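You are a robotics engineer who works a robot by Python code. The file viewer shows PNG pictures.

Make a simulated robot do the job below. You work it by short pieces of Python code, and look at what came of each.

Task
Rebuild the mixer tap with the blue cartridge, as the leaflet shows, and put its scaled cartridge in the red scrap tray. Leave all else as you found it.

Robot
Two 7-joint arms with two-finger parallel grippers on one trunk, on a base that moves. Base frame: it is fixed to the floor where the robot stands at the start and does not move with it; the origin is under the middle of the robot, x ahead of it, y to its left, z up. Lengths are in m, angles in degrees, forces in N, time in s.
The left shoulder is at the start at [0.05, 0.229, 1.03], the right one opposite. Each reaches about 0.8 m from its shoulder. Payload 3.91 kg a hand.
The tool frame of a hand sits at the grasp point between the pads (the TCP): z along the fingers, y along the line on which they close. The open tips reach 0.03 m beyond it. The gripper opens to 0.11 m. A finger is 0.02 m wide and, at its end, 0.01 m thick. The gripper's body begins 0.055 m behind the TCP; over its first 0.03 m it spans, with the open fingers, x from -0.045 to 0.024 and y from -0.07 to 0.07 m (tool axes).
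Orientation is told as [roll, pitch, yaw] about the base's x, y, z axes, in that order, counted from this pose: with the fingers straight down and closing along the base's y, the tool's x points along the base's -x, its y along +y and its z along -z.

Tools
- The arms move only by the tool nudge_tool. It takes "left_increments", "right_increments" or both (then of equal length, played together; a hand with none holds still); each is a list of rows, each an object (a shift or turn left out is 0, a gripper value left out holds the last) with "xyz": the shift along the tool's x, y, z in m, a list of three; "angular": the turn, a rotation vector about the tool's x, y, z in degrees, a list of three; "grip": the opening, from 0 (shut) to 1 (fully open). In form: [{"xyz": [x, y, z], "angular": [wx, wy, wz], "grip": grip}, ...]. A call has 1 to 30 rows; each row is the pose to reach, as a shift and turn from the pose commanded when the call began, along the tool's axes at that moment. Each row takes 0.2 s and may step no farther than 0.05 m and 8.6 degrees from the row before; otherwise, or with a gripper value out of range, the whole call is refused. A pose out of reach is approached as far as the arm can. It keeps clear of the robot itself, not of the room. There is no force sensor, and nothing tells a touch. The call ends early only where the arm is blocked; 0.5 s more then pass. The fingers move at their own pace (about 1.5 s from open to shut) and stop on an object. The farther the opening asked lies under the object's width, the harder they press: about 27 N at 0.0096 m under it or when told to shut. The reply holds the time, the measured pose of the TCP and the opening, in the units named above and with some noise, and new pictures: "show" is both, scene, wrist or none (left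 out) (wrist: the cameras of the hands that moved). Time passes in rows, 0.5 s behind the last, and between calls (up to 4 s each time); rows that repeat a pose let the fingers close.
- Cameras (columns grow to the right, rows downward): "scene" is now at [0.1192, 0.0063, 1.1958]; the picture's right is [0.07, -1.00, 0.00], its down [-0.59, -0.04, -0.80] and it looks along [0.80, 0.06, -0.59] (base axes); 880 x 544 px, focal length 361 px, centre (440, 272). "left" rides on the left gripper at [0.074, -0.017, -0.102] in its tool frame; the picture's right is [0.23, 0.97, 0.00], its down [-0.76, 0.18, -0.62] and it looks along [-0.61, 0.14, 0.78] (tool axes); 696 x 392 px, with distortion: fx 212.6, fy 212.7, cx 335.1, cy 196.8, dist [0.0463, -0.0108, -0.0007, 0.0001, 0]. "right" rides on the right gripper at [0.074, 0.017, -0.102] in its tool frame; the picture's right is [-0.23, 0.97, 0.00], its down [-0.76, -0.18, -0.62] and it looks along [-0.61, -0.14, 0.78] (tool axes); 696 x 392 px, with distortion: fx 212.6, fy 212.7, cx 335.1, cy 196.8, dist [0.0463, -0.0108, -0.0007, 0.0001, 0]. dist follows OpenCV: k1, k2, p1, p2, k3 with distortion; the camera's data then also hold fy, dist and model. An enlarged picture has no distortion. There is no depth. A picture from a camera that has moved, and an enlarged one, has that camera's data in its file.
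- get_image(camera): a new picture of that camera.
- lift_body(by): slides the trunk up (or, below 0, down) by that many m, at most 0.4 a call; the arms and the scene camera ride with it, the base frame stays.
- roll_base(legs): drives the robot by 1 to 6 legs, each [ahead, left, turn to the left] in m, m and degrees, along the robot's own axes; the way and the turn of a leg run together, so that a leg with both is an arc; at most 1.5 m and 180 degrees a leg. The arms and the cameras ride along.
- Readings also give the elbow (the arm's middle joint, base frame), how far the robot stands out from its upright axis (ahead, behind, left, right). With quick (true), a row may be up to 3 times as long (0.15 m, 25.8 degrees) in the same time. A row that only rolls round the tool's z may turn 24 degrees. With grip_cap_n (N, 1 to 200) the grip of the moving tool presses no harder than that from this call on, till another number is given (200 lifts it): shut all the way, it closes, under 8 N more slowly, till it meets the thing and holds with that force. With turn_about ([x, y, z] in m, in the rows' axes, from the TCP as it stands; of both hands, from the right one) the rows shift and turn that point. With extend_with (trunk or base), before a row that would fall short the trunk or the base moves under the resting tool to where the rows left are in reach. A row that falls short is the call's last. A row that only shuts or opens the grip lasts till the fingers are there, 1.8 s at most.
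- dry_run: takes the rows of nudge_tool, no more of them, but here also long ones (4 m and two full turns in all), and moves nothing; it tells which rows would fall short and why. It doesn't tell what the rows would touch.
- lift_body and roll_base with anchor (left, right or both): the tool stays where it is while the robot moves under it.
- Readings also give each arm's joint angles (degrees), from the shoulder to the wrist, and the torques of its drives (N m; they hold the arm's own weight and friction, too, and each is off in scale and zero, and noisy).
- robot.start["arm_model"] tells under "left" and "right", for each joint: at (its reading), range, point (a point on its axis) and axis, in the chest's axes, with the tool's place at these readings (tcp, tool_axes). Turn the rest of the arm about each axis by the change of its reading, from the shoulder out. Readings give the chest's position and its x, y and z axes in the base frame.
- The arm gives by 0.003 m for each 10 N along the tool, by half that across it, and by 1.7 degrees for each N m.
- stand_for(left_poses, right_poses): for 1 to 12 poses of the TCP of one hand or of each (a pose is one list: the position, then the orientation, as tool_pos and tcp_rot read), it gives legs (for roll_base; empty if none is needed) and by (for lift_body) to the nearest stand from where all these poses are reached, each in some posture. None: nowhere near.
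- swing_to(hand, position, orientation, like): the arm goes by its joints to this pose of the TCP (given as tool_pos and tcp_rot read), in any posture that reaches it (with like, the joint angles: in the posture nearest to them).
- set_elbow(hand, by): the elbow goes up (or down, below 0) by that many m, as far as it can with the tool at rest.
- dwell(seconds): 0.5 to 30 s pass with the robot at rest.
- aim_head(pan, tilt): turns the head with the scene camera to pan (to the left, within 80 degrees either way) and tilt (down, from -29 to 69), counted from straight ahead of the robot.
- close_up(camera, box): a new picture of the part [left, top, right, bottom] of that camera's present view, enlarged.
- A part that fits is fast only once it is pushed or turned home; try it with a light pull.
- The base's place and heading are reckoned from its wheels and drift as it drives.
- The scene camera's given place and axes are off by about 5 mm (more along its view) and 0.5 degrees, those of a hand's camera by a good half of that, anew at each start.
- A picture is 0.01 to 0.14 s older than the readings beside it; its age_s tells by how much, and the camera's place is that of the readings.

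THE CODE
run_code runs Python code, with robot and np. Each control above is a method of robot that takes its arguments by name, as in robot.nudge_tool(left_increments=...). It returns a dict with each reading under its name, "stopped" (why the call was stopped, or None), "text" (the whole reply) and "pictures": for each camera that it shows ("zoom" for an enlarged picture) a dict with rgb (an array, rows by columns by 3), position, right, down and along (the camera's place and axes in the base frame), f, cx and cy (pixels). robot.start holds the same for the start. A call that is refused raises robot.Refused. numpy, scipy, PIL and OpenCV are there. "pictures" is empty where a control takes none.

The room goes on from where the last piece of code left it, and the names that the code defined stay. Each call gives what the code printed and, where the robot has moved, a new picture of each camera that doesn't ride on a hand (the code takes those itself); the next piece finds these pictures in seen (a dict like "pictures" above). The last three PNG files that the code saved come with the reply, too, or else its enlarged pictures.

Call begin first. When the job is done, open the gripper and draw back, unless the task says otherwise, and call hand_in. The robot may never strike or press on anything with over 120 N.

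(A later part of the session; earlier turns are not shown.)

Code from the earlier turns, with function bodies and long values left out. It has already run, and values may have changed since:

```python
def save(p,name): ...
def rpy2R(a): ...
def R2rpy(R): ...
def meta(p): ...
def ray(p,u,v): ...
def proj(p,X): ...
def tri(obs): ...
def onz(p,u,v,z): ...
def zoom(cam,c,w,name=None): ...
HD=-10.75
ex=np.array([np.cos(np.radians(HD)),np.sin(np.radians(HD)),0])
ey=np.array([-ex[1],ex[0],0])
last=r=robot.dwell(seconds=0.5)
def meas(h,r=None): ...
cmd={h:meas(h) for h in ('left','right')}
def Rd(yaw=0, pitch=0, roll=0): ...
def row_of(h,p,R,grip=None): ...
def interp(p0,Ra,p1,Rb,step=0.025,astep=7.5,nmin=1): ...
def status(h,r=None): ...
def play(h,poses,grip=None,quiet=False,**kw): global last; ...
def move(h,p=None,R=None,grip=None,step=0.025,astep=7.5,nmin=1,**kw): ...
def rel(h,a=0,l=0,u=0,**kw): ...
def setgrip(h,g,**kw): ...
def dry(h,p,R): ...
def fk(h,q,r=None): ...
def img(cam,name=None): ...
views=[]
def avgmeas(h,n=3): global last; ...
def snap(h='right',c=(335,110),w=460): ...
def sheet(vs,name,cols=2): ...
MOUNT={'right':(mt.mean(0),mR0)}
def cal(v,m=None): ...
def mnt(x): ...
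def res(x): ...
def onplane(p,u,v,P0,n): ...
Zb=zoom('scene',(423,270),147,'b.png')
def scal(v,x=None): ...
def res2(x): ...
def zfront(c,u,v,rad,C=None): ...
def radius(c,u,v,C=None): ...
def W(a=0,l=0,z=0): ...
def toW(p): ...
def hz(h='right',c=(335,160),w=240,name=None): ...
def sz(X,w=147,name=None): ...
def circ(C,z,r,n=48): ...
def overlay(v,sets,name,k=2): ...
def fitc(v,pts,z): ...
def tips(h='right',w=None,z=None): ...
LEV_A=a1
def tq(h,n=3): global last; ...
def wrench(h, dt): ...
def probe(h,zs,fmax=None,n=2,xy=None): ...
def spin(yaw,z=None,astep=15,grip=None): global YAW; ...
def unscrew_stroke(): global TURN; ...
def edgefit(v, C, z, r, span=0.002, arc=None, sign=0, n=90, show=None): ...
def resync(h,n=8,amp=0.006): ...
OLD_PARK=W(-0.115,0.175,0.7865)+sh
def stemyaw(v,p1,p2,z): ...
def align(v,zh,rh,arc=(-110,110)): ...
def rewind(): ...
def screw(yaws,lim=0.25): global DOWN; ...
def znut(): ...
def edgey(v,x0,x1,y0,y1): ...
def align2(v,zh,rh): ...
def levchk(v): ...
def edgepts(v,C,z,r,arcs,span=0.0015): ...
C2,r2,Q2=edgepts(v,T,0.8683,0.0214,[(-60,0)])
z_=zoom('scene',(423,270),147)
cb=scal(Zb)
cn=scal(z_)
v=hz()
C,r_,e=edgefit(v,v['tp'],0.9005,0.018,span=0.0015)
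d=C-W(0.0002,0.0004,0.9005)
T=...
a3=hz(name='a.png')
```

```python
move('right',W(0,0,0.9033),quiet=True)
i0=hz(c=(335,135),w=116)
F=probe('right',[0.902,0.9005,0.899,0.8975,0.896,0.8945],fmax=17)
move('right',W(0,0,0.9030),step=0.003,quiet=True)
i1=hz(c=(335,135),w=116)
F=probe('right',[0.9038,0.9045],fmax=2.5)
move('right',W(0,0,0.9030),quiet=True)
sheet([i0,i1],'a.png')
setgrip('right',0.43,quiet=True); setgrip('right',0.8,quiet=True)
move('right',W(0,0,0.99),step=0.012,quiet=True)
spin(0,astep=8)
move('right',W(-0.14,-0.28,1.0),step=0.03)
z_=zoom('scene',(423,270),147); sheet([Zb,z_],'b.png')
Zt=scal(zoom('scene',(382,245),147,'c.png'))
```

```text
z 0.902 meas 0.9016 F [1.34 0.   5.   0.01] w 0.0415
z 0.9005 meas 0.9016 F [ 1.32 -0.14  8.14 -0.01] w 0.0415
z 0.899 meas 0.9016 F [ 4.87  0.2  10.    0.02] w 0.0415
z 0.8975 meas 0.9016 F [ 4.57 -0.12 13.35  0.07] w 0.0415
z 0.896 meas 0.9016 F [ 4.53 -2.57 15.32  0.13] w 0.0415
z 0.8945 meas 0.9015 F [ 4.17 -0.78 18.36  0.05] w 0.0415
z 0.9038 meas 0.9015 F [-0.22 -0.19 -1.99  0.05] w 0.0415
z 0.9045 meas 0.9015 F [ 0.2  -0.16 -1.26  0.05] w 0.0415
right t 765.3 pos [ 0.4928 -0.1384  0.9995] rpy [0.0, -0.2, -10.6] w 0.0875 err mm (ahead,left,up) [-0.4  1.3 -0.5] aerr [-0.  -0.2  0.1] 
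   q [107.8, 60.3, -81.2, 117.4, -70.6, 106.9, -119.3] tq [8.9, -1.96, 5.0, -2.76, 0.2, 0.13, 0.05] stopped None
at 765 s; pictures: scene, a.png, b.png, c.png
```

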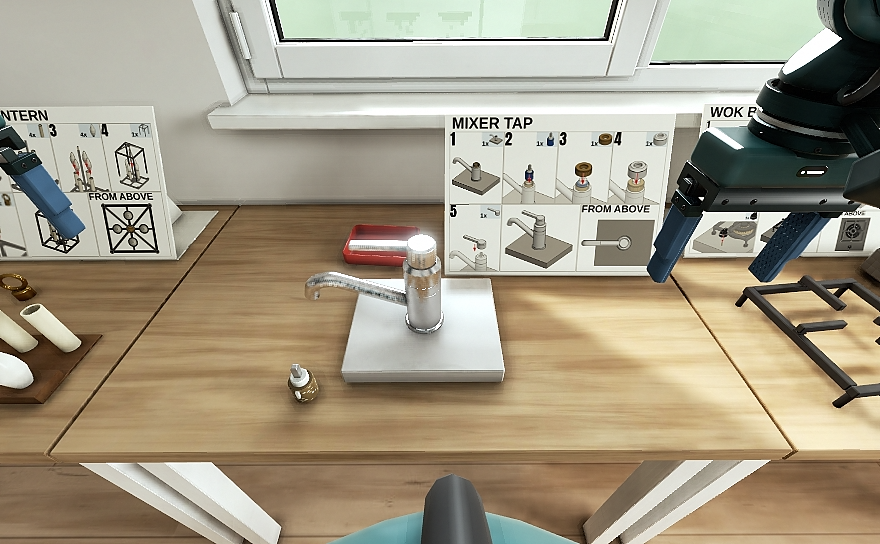

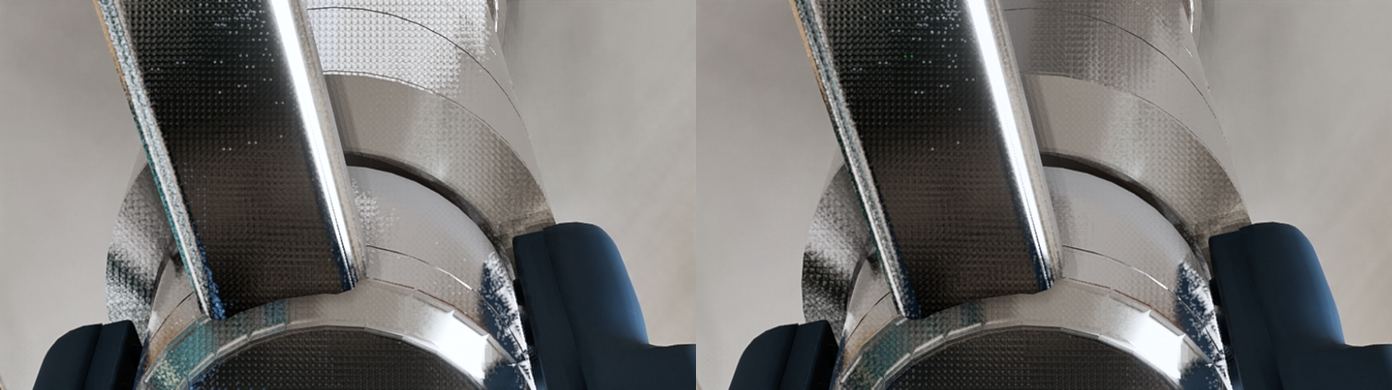

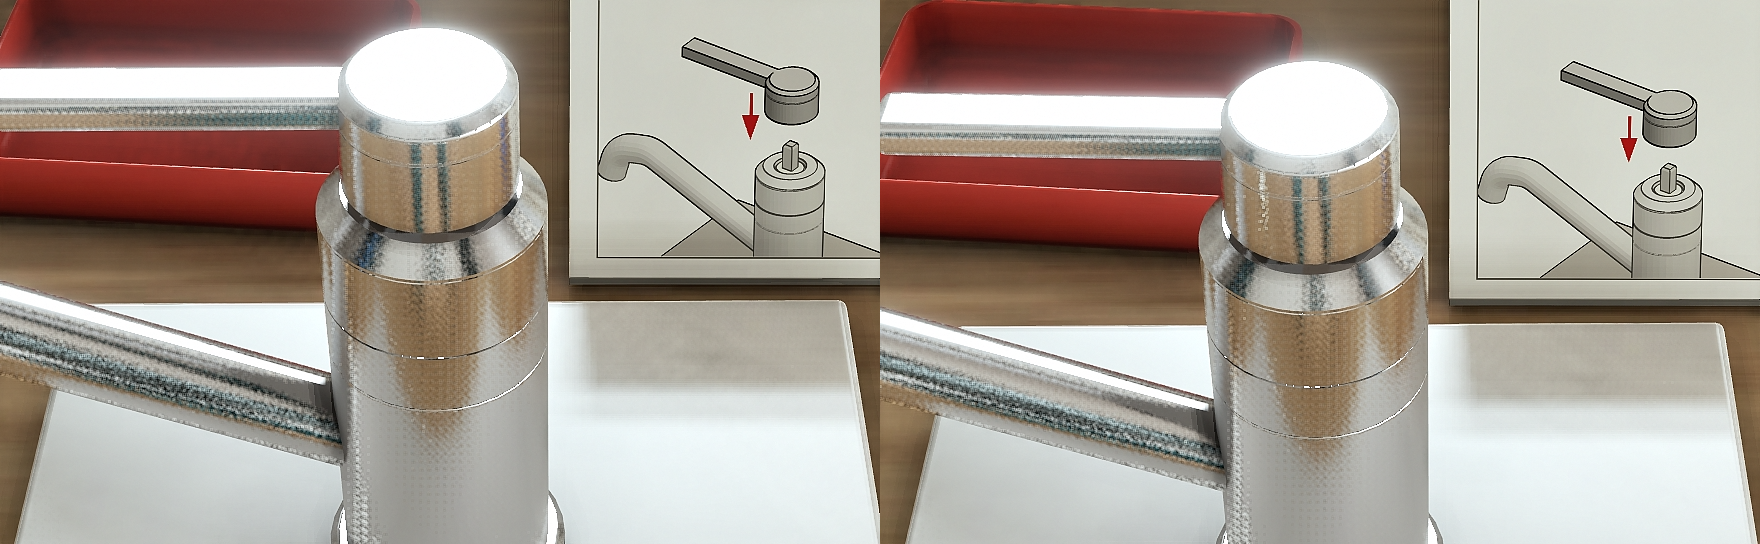

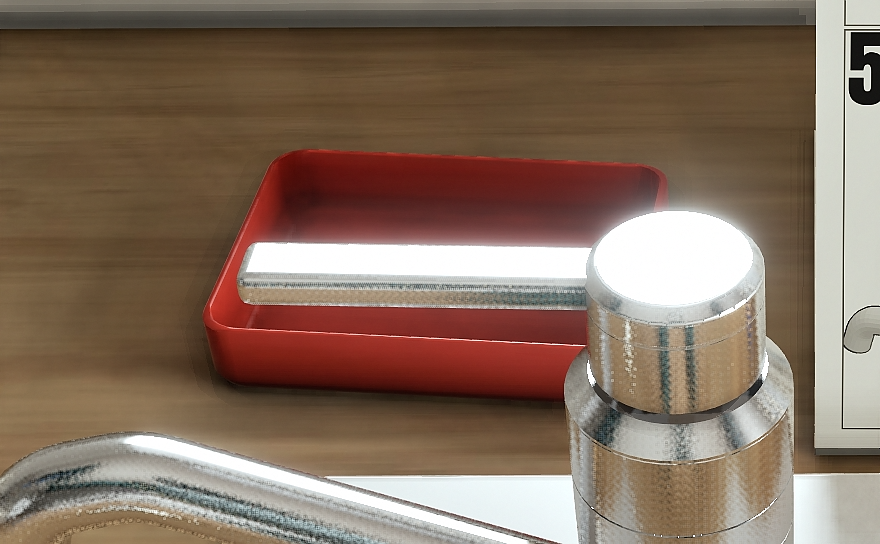

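```python
ZT=0.7095
fb=[toW(onz(Zt,*uv,ZT)) for uv in [(232,384),(560,401)]]; print('front foot',fb)
rimz=onplane(Zt,300,333,W(fb[0][0]-0.002,0,0),ex)[2]; print('rim z',rimz)
for uv in [(203,325),(285,149),(668,166),(585,344)]: print(toW(onz(Zt,*uv,rimz)))
print('old cartridge',toW(OLD_PARK))
move('right',W(-0.14,-0.33,1.0),quiet=True)
spin(-235,astep=8)
v=img('right','a.png'); v['tp'],v['tR']=cmd['right']; v['hand']='right'; VB=cal(v)
print(last['text'])
```

```text
front foot [array([0.1805, 0.1666, 0.7095]), array([0.1704, 0.0521, 0.7095])]
rim z 0.7336851425526374
[0.1832 0.1727 0.7337]
[0.2881 0.1624 0.7337]
[0.2754 0.0179 0.7337]
[0.1717 0.0421 0.7337]
old cartridge [-0.114   0.1729  0.788 ]
time: 773.0
left_tool_pos: [0.683, 0.5379, 1.007]
left_tcp_rot: [0.0, 0.1, -10.7]
left_width: 0.1103
left_joint angles: [108.4, 71.8, -84.8, 88.4, 95.5, -112.8, 18.0]
left_joint torques: [7.41, -1.95, 9.04, 1.08, 0.08, 0.16, -0.1]
left_elbow: [0.429, 0.6541, 1.0781]
right_tool_pos: [0.4835, -0.1893, 0.9994]
right_tcp_rot: [-0.2, -0.1, 114.1]
right_width: 0.0875
right_joint angles: [119.2, 68.1, -94.8, 115.8, -70.2, 104.9, 105.1]
right_joint torques: [7.5, -3.47, 5.64, -2.21, 0.13, 0.03, -0.04]
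right_elbow: [0.2511, -0.3622, 1.1039]
right joints allow a turn about the tool's z of: [70.0, -280.0]
trunk travel left (down, up): [-0.259, 0.244]
robot x, y, heading: [0.1732, 0.1718, -10.4]
stands out: [0.473, 0.295, 0.573, 0.573]
chest position: [0.1782, 0.1741, 1.0401]
chest axes: [[0.9825, -0.186, 0.0], [0.186, 0.9825, 0.0], [0.0, 0.0, 1.0]]
head pan, tilt: [-0.1, 42.0]
at 773 s; pictures: scene, a.png
```

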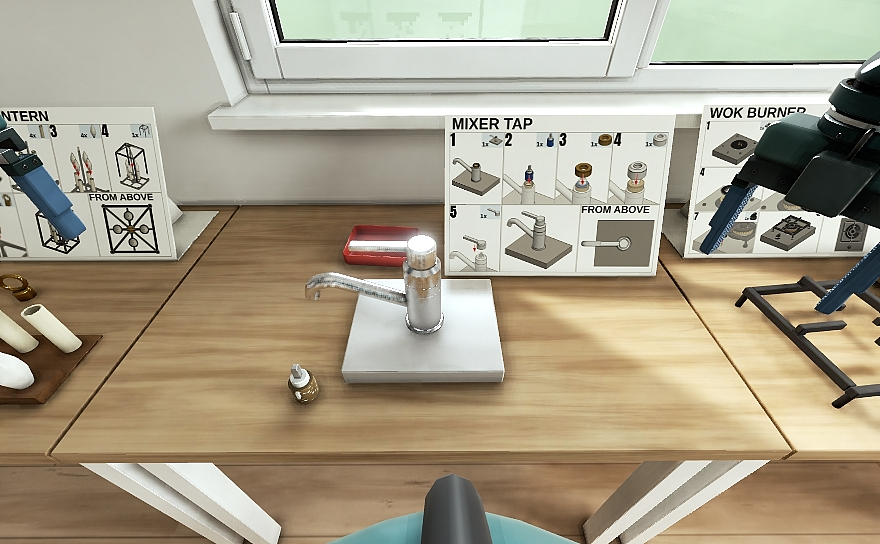

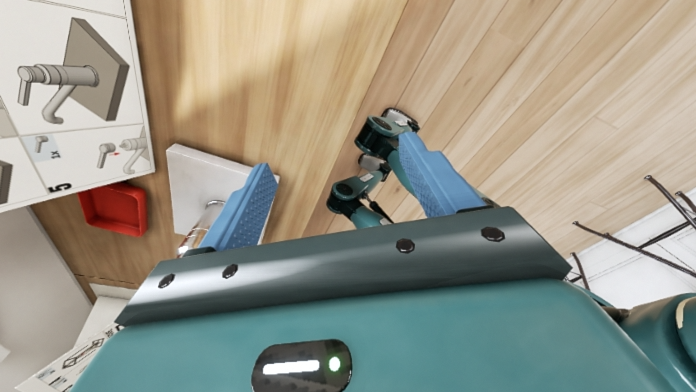

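```python
def himg(h,name=None):
    v=img(h,name); v['tp'],v['tR']=cmd[h][0].copy(),cmd[h][1].copy(); v['hand']=h
    return cal(v) if h in MOUNT else v
move('right',W(-0.20,-0.33,1.0),Rd(-235,-30))
VB1=himg('right','a.png')
move('right',W(-0.20,-0.33,0.88),Rd(-235,-30))
VB2=himg('right','b.png')
```

```text
right t 774.2 pos [ 0.4244 -0.1775  0.9993] rpy [0.0, -30.0, 114.0] w 0.0875 err mm (ahead,left,up) [-0.3  0.1 -0.7] aerr [ 0.   0.  -0.3] 
   q [114.2, 79.3, -92.9, 113.6, -46.1, 104.2, 100.0] tq [6.0, -3.36, 5.29, -1.66, 0.89, -0.02, -0.04] stopped None
right t 775.5 pos [ 0.4229 -0.1768  0.8795] rpy [0.2, -30.0, 114.0] w 0.0875 err mm (ahead,left,up) [-1.9  0.6 -0.5] aerr [-0.1  0.2 -0.1] 
   q [99.7, 83.1, -99.8, 118.8, -59.1, 89.2, 90.4] tq [6.53, -1.28, 5.42, 0.12, 0.72, -0.01, 0.03] stopped None
at 776 s; pictures: scene, a.png, b.png
```

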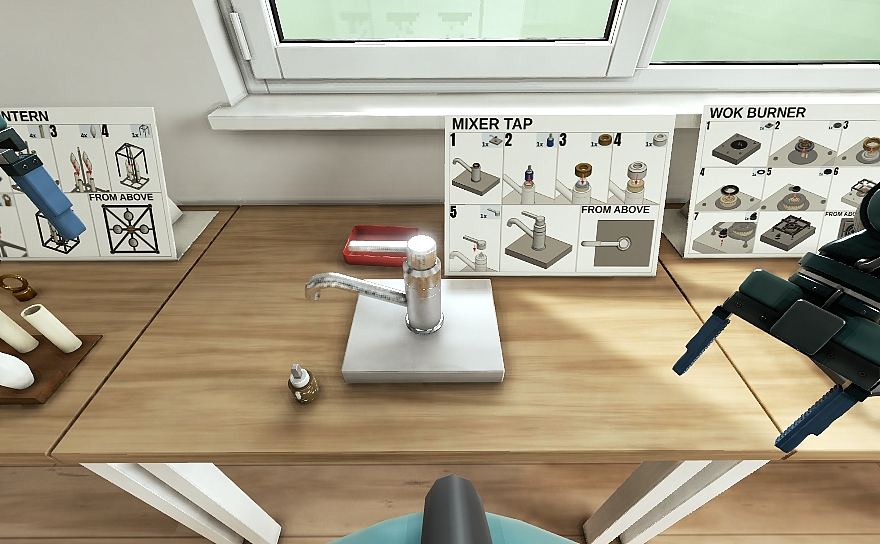

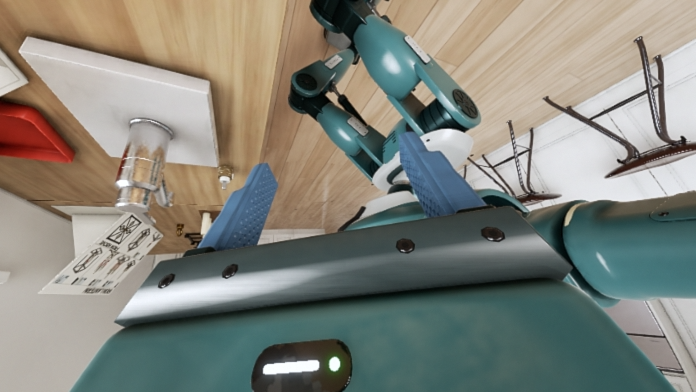

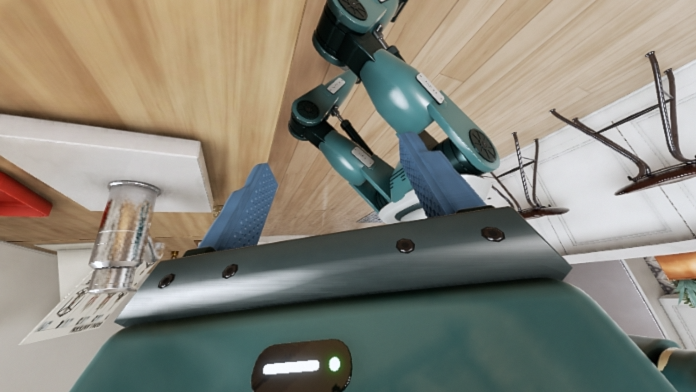

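```python
for nm,o in [('left knee',[(VB1,306,80),(VB2,307,110),(VB,345,191)]),('right knee',[(VB,380,121),(VB2,352,8)]),('right hip',[(VB1,465,105),(VB2,483,145)]),('thigh label R',[(VB1,417,49),(VB2,430,87)]),('thigh label L',[(VB1,358,126),(VB2,362,156)])]:
    X,e=tri(o); print(nm,toW(X),e)
print('table edge',toW(onz(VB2,283,60,ZT)),toW(onz(VB1,277,80,ZT)),'robot',toW([0.178,0.174,0]))
move('right',W(-0.20,-0.33,1.02),Rd(-235,-30),quiet=True)
move('right',W(-0.20,-0.33,1.02),Rd(-235,0),quiet=True)
spin(0,astep=8)
print(robot.stand_for(left_poses=[list(W(0.228,0.10,0.79))+[0,0,HD]])['text'])
```

```text
left knee [-0.336   0.0642  0.4157] [0.0054, 0.0042, 0.0063]
right knee [-0.3172 -0.2444  0.4779] [0.0034, 0.0034]
right hip [-0.6552 -0.1941  0.6749] [0.0006, 0.0006]
thigh label R [-0.5203 -0.2096  0.5575] [0.0004, 0.0004]
thigh label L [-0.5089  0.0622  0.5603] [0.0024, 0.0024]
table edge [-0.1868 -0.2756  0.7095] [-0.2022 -0.1525  0.7095] robot [-0.508  -0.0305  0.    ]
legs: [[0.075, 0.0, 0.0], [0.0, 0.0, -30.0]]
by: -0.1
at 785 s; pictures: scene
```

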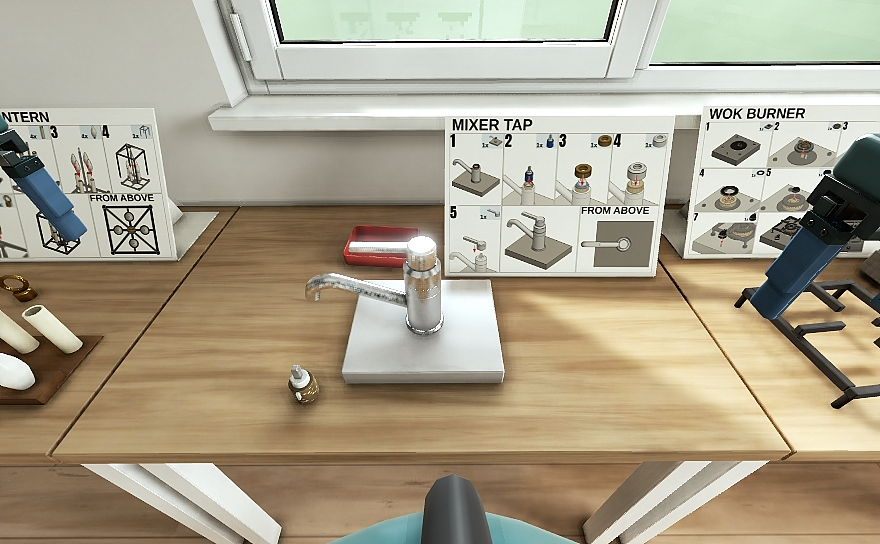

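```python
move('left',W(-0.114,0.30,0.96),Rd(0),grip=0.4)
move('left',W(-0.114,0.173,0.90),step=0.02,quiet=True)
move('left',W(-0.114,0.173,0.825),step=0.012)
vl=hz('left',c=(335,140),w=170,name='a.png'); b1=sz(W(-0.114,0.173,0.77),name='b.png')
```

```text
left t 786.6 pos [0.6275 0.423  0.96  ] rpy [0.0, 0.0, -10.6] w 0.0442 err mm (ahead,left,up) [ 1.2 -2.   0. ] aerr [-0.  -0.   0.2] 
   q [101.8, 69.9, -83.6, 111.9, 100.5, -104.6, 43.7] tq [6.94, -0.16, 8.97, 0.86, 0.19, 0.25, -0.04] stopped None
left t 790.5 pos [0.603  0.2993 0.8247] rpy [-0.1, 0.1, -10.7] w 0.0442 err mm (ahead,left,up) [ 0.2 -1.1 -0.3] aerr [-0.1  0.1  0.1] 
   q [89.1, 53.3, -94.2, 118.3, 87.2, -85.8, 65.2] tq [7.7, 2.41, 8.94, 1.52, 0.01, 0.25, -0.07] stopped None
at 790 s; pictures: scene, a.png, b.png
```

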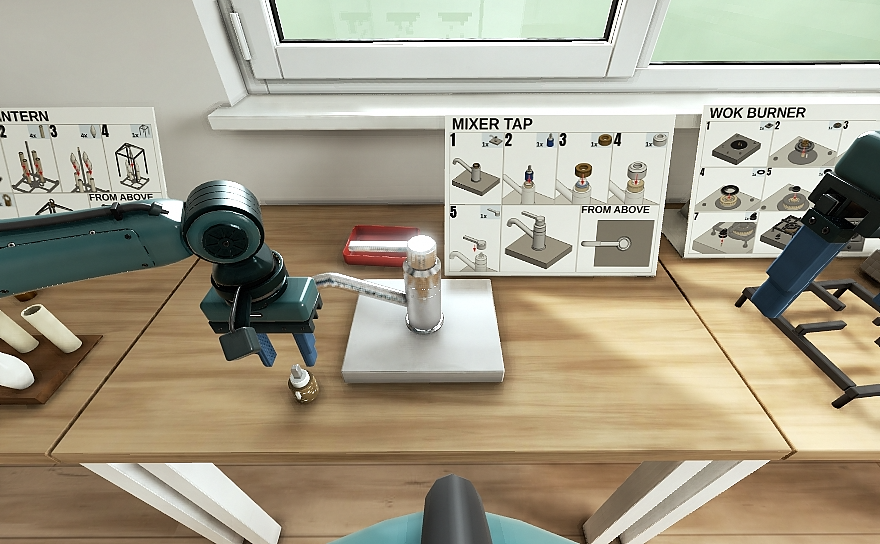

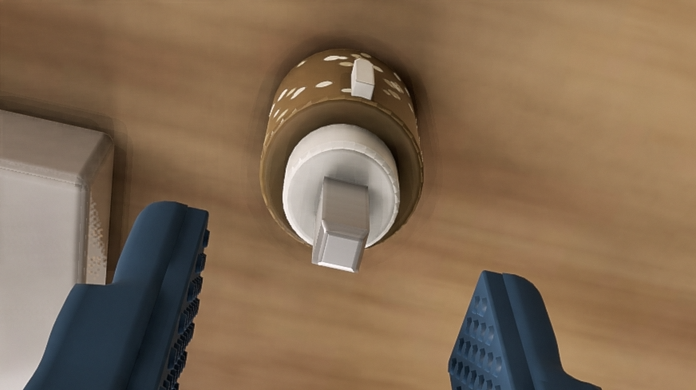

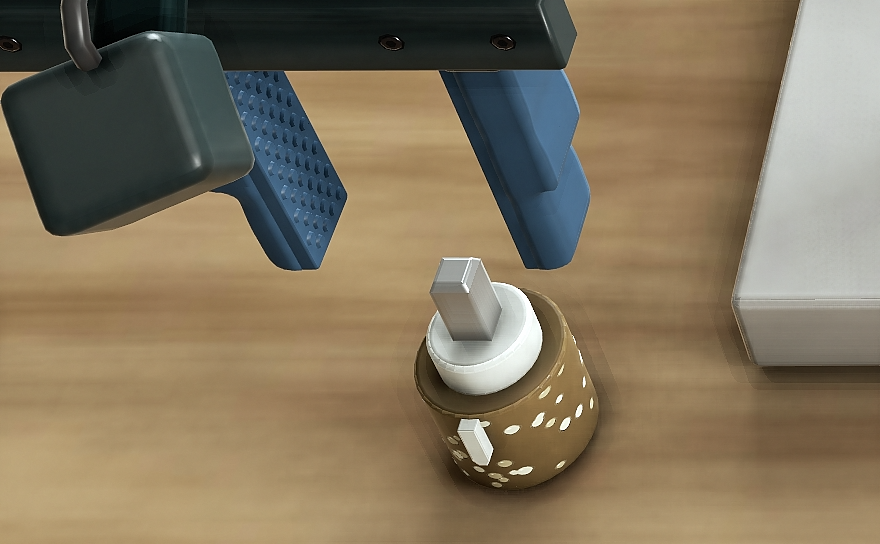

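```python
move('left',W(-0.114,0.174,0.789),step=0.008)
v0=hz('left',c=(335,165),w=170)
setgrip('left',0.0)
move('left',W(-0.114,0.174,0.81),step=0.006,quiet=True)
move('left',W(-0.114,0.23,0.90),step=0.02,quiet=True)
move('left',W(-0.114,0.26,0.96),step=0.02)
v1=hz('left',c=(335,165),w=170); sheet([v0,v1],'a.png')
```

```text
left t 791.8 pos [0.6053 0.3012 0.7885] rpy [-0.1, 0.1, -10.7] w 0.0442 err mm (ahead,left,up) [ 2.1  0.2 -0.5] aerr [-0.1  0.1  0.1] 
   q [87.3, 52.9, -98.8, 117.2, 83.5, -81.0, 65.0] tq [8.45, 2.22, 8.47, 1.86, 0.02, 0.19, -0.01] stopped None
left t 792.8 pos [0.6053 0.3011 0.7888] rpy [0.0, 0.1, -10.7] w 0.0079 err mm (ahead,left,up) [ 2.1  0.1 -0.2] aerr [0.  0.1 0. ] 
   q [87.3, 52.9, -98.8, 117.3, 83.5, -81.0, 65.0] tq [8.11, 1.55, 9.11, 1.81, 0.05, 0.1, -0.16] stopped None
left t 797.0 pos [0.6205 0.3844 0.9584] rpy [-0.1, 0.1, -10.7] w 0.0079 err mm (ahead,left,up) [ 1.5 -1.2 -1.6] aerr [-0.1  0.1  0.1] 
   q [105.4, 65.1, -87.2, 113.6, 102.9, -102.6, 50.1] tq [7.61, -0.1, 8.71, -0.21, -0.03, 0.0, -0.08] stopped None
at 797 s; pictures: scene, a.png
```

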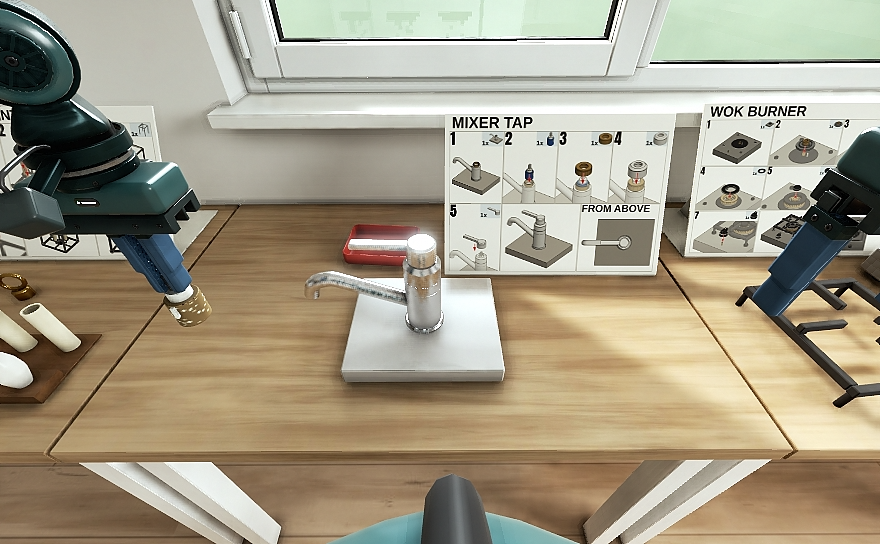

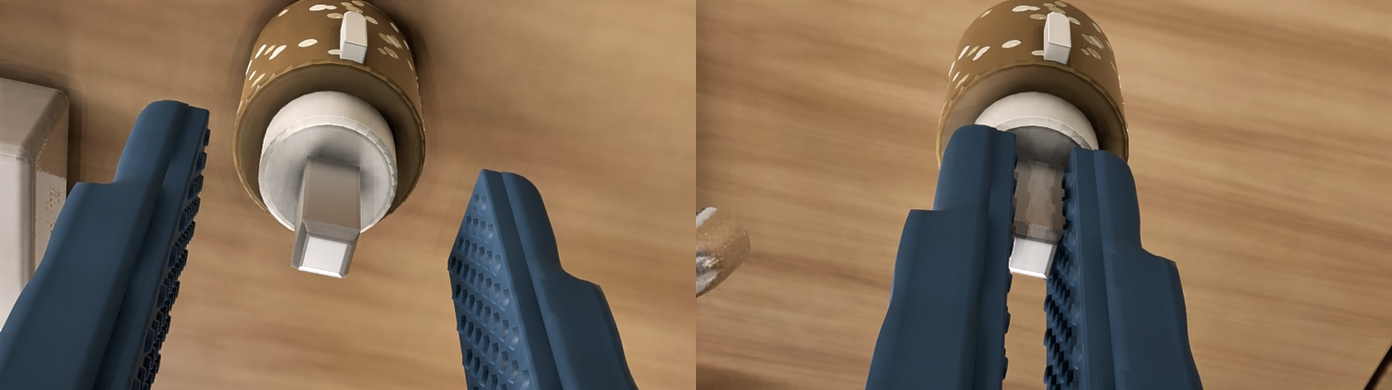

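```python
last=robot.roll_base(legs=[[0.125,0,0]]); print(last['stopped'],last['robot x, y, heading'])
last=robot.dwell(seconds=1.0)
cmd={h:meas(h) for h in ('left','right')}
print(toW(cmd['left'][0]),last['left_tcp_rot'],last['chest position'])
S1=img('scene')
Zt=sz(W(0.2,0.1,0.73),w=220,name='a.png')
dry('left',W(0.22,0.11,0.90),Rd(0)); dry('left',W(0.222,0.105,0.79),Rd(0))
```

```text
None [0.3033, 0.1533, -11.0]
[0.014  0.2588 0.9576] [-0.1, 0.1, -10.8] [0.3026, 0.1507, 1.0385]
every row is in reach
every row is in reach
at 799 s; pictures: scene, a.png
```

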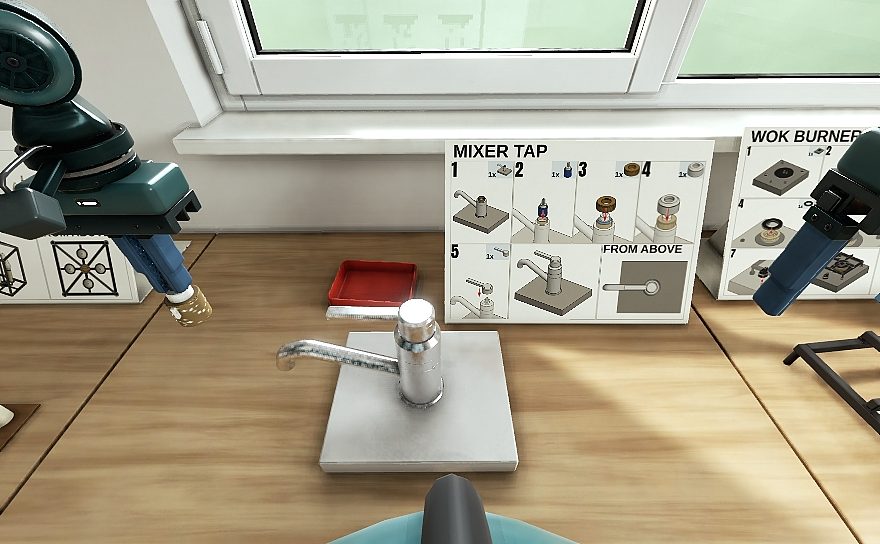

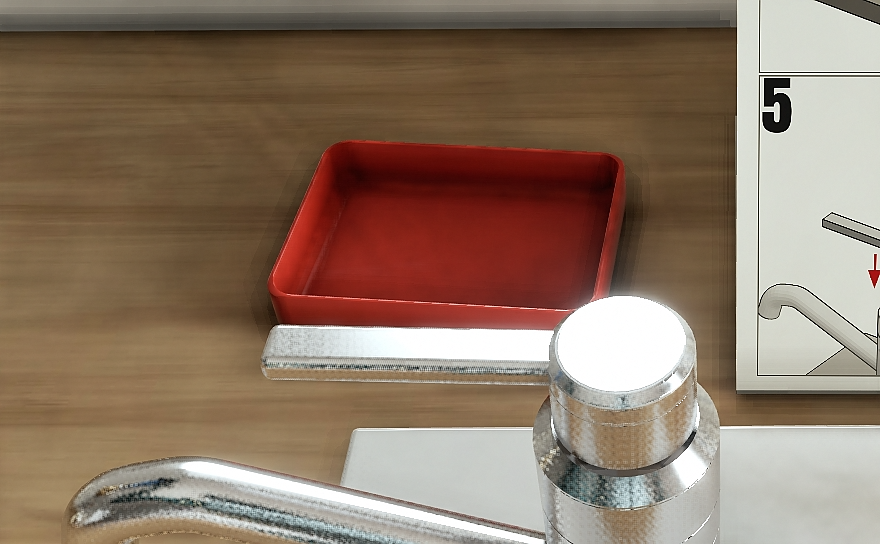

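```python
Q=np.array([toW(onz(Zt,*uv,0.7337)) for uv in [(266,294),(332,139),(626,153),(596,310)]]); print(Q,Q.mean(0))
old=dict(z_); old.update(f=361.2,cx=440,cy=272)
X,e=tri([(scal(old),209,116),(scal(S1),174,139)]); print('sill',toW(X),e)
ta,tl=Q.mean(0)[:2]
move('left',W(0.13,0.24,0.95),step=0.02,quiet=True)
move('left',W(ta-0.005,tl+0.01,0.90),step=0.02)
print('elbow',toW(last['left_elbow']))
v1=hz('left',c=(335,130),w=300,name='a.png')
```

```text
[[0.1834 0.1744 0.7337]
 [0.2904 0.1656 0.7337]
 [0.2779 0.0186 0.7337]
 [0.1722 0.0275 0.7337]] [0.231  0.0965 0.7337]
sill [0.3822 0.4492 0.9412] [0.0011, 0.0011]
left t 803.5 pos [0.9247 0.1726 0.9   ] rpy [0.0, 0.1, -10.8] w 0.0079 err mm (ahead,left,up) [-0.1  0.9  0. ] aerr [ 0.1 -0.  -0. ] 
   q [95.2, 16.0, -90.2, 51.4, 93.2, -94.0, 35.6] tq [13.43, 2.53, 7.5, 1.14, 0.01, 0.23, -0.05] stopped None
elbow [-0.0259  0.2663  1.0673]
at 804 s; pictures: scene, a.png
```

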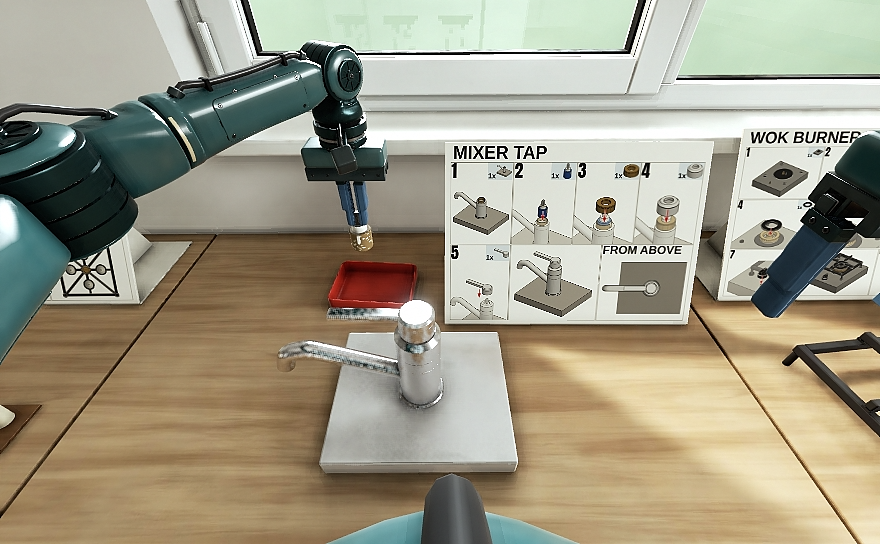

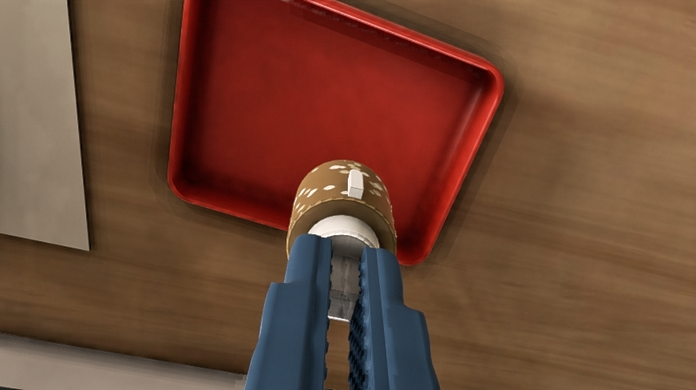

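```python
move('left',W(ta-0.003,tl+0.005,0.82),step=0.015,quiet=True)
move('left',W(ta-0.003,tl+0.005,0.802),step=0.005)
print('elbow',toW(last['left_elbow']))
F=probe('left',np.arange(0.799,0.784,-0.0015),fmax=2.3)
v1=hz('left',c=(335,150),w=340,name='a.png'); b1=sz(W(ta,tl,0.75),name='b.png')
```

```text
left t 806.4 pos [0.9257 0.1692 0.8017] rpy [0.0, 0.1, -10.8] w 0.0079 err mm (ahead,left,up) [-0.5  2.7 -0.3] aerr [ 0.1 -0.  -0. ] 
   q [85.8, 14.8, -92.0, 49.8, 88.9, -85.0, 35.2] tq [13.31, 2.07, 7.89, 2.12, 0.05, 0.15, -0.1] stopped None
elbow [-0.0297  0.2568  1.0176]
z 0.799 meas 0.7991 F [ 0.29 -0.06  0.2   0.05] w 0.0079
z 0.7975 meas 0.7975 F [0.04 0.38 0.72 0.  ] w 0.0079
z 0.796 meas 0.7961 F [ 0.54  0.2  -0.14  0.02] w 0.0079
z 0.7945 meas 0.7944 F [0.01 0.04 0.5  0.06] w 0.0079
z 0.793 meas 0.7945 F [0.19 0.1  0.57 0.02] w 0.0079
z 0.7915 meas 0.7921 F [ 0.26 -0.04 -0.29  0.  ] w 0.0079
z 0.79 meas 0.791 F [0.56 0.49 0.83 0.06] w 0.0079
z 0.7885 meas 0.7909 F [-0.5   0.39  4.31 -0.03] w 0.0079
at 820 s; pictures: scene, a.png, b.png
```

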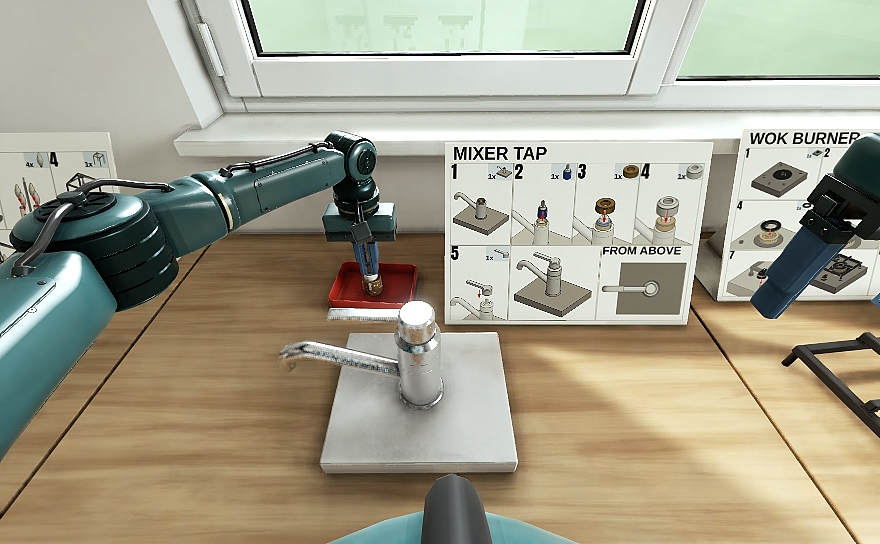

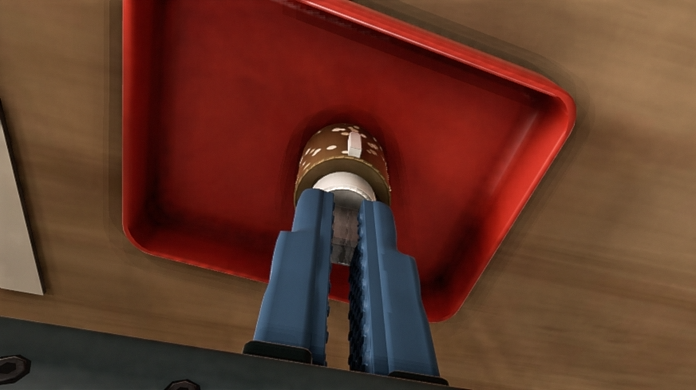

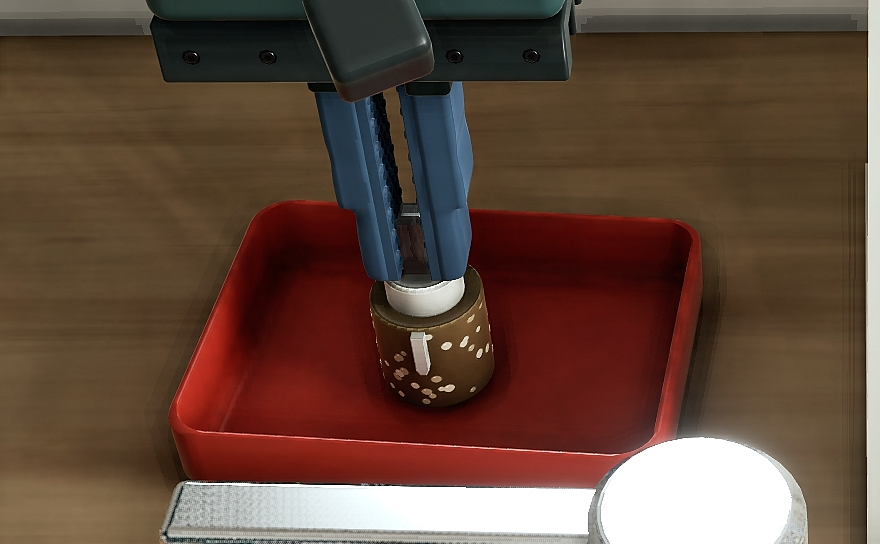

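```python
move('left',W(ta-0.003,tl+0.005,0.7897),quiet=True)
setgrip('left',0.14,quiet=True); setgrip('left',0.5,quiet=True)
move('left',W(ta-0.003,tl+0.005,0.85),step=0.012,quiet=True)
move('left',W(ta-0.01,tl+0.02,0.94),step=0.02,quiet=True)
move('left',W(0.12,0.24,0.98),step=0.025,grip=1.0,quiet=True)
move('left',W(0.0,0.30,1.0),step=0.025)
setgrip('right',1.0,quiet=True)
b1=sz(W(0.08,0.06,0.78),w=330,name='a.png')
last=robot.roll_base(legs=[[-0.15,0,0]]); print(last['stopped'],last['robot x, y, heading'])
last=robot.dwell(seconds=2.0)
S1=img('scene'); b2=sz(W(0.02,0.04,0.81),w=240,name='b.png')
print(last['left_width'],last['right_width'])
```

```text
left t 828.5 pos [0.7384 0.4054 1.0006] rpy [0.0, -0.3, -10.8] w 0.1098 err mm (ahead,left,up) [-0.6  1.4  0.6] aerr [ 0.  -0.4  0. ] 
   q [106.7, 70.2, -81.4, 111.7, 104.7, -110.0, 44.6] tq [6.6, -0.87, 8.62, -0.12, 0.08, 0.03, -0.09] stopped None
None [0.161, 0.1765, -10.8]
0.1098 0.1095
at 833 s; pictures: scene, a.png, b.png
```

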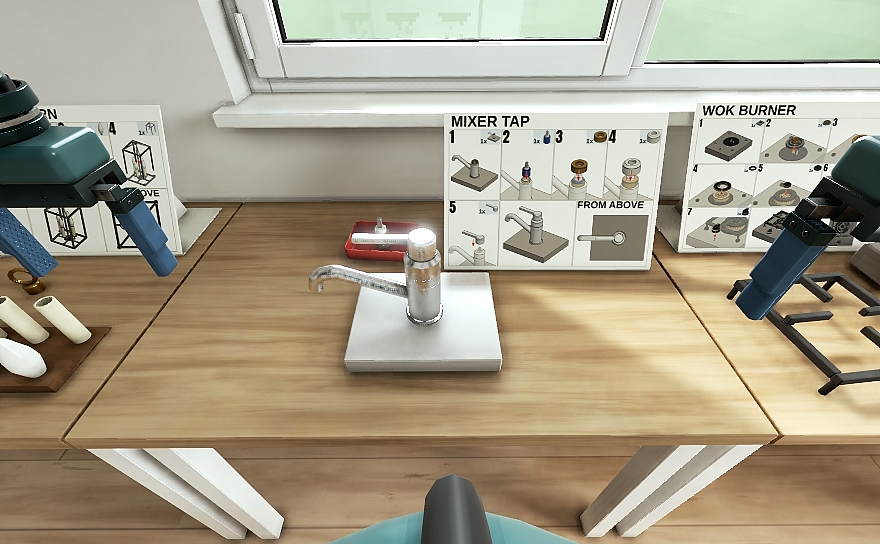

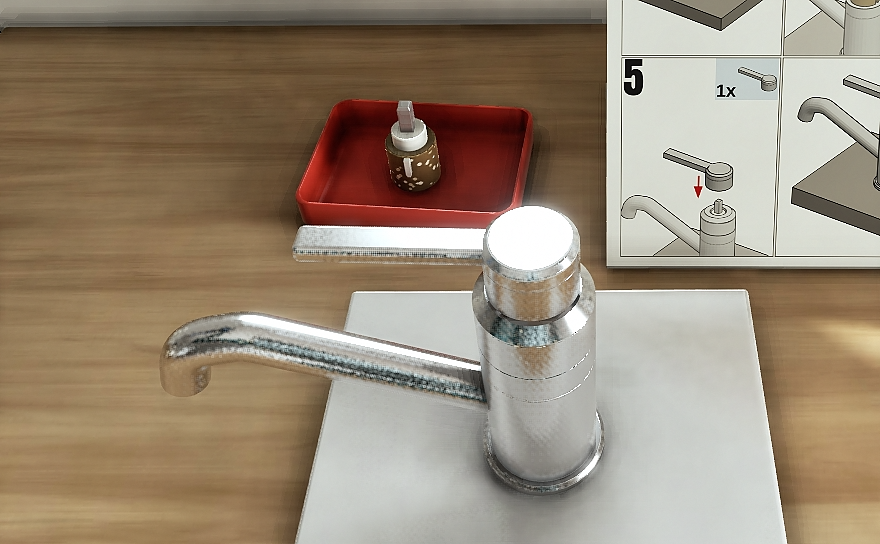

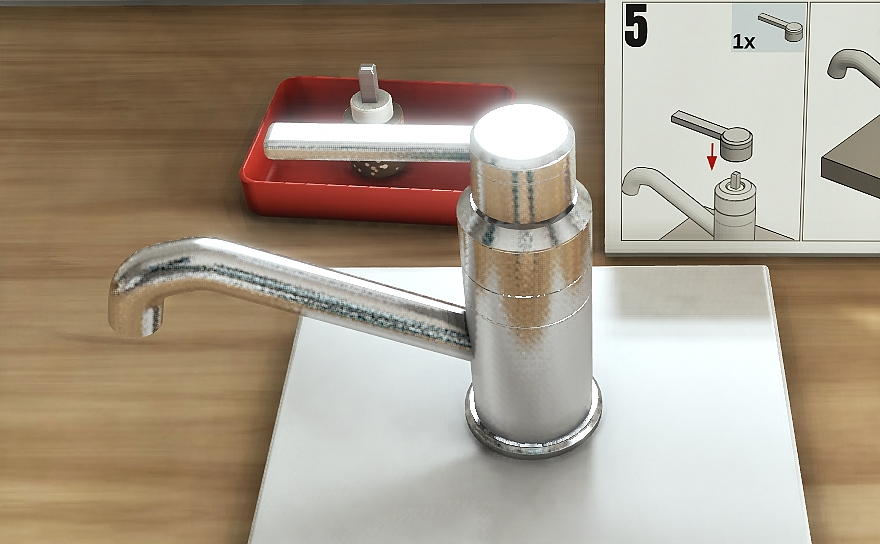

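Request:
hand_in()

```text
Handed in.
```

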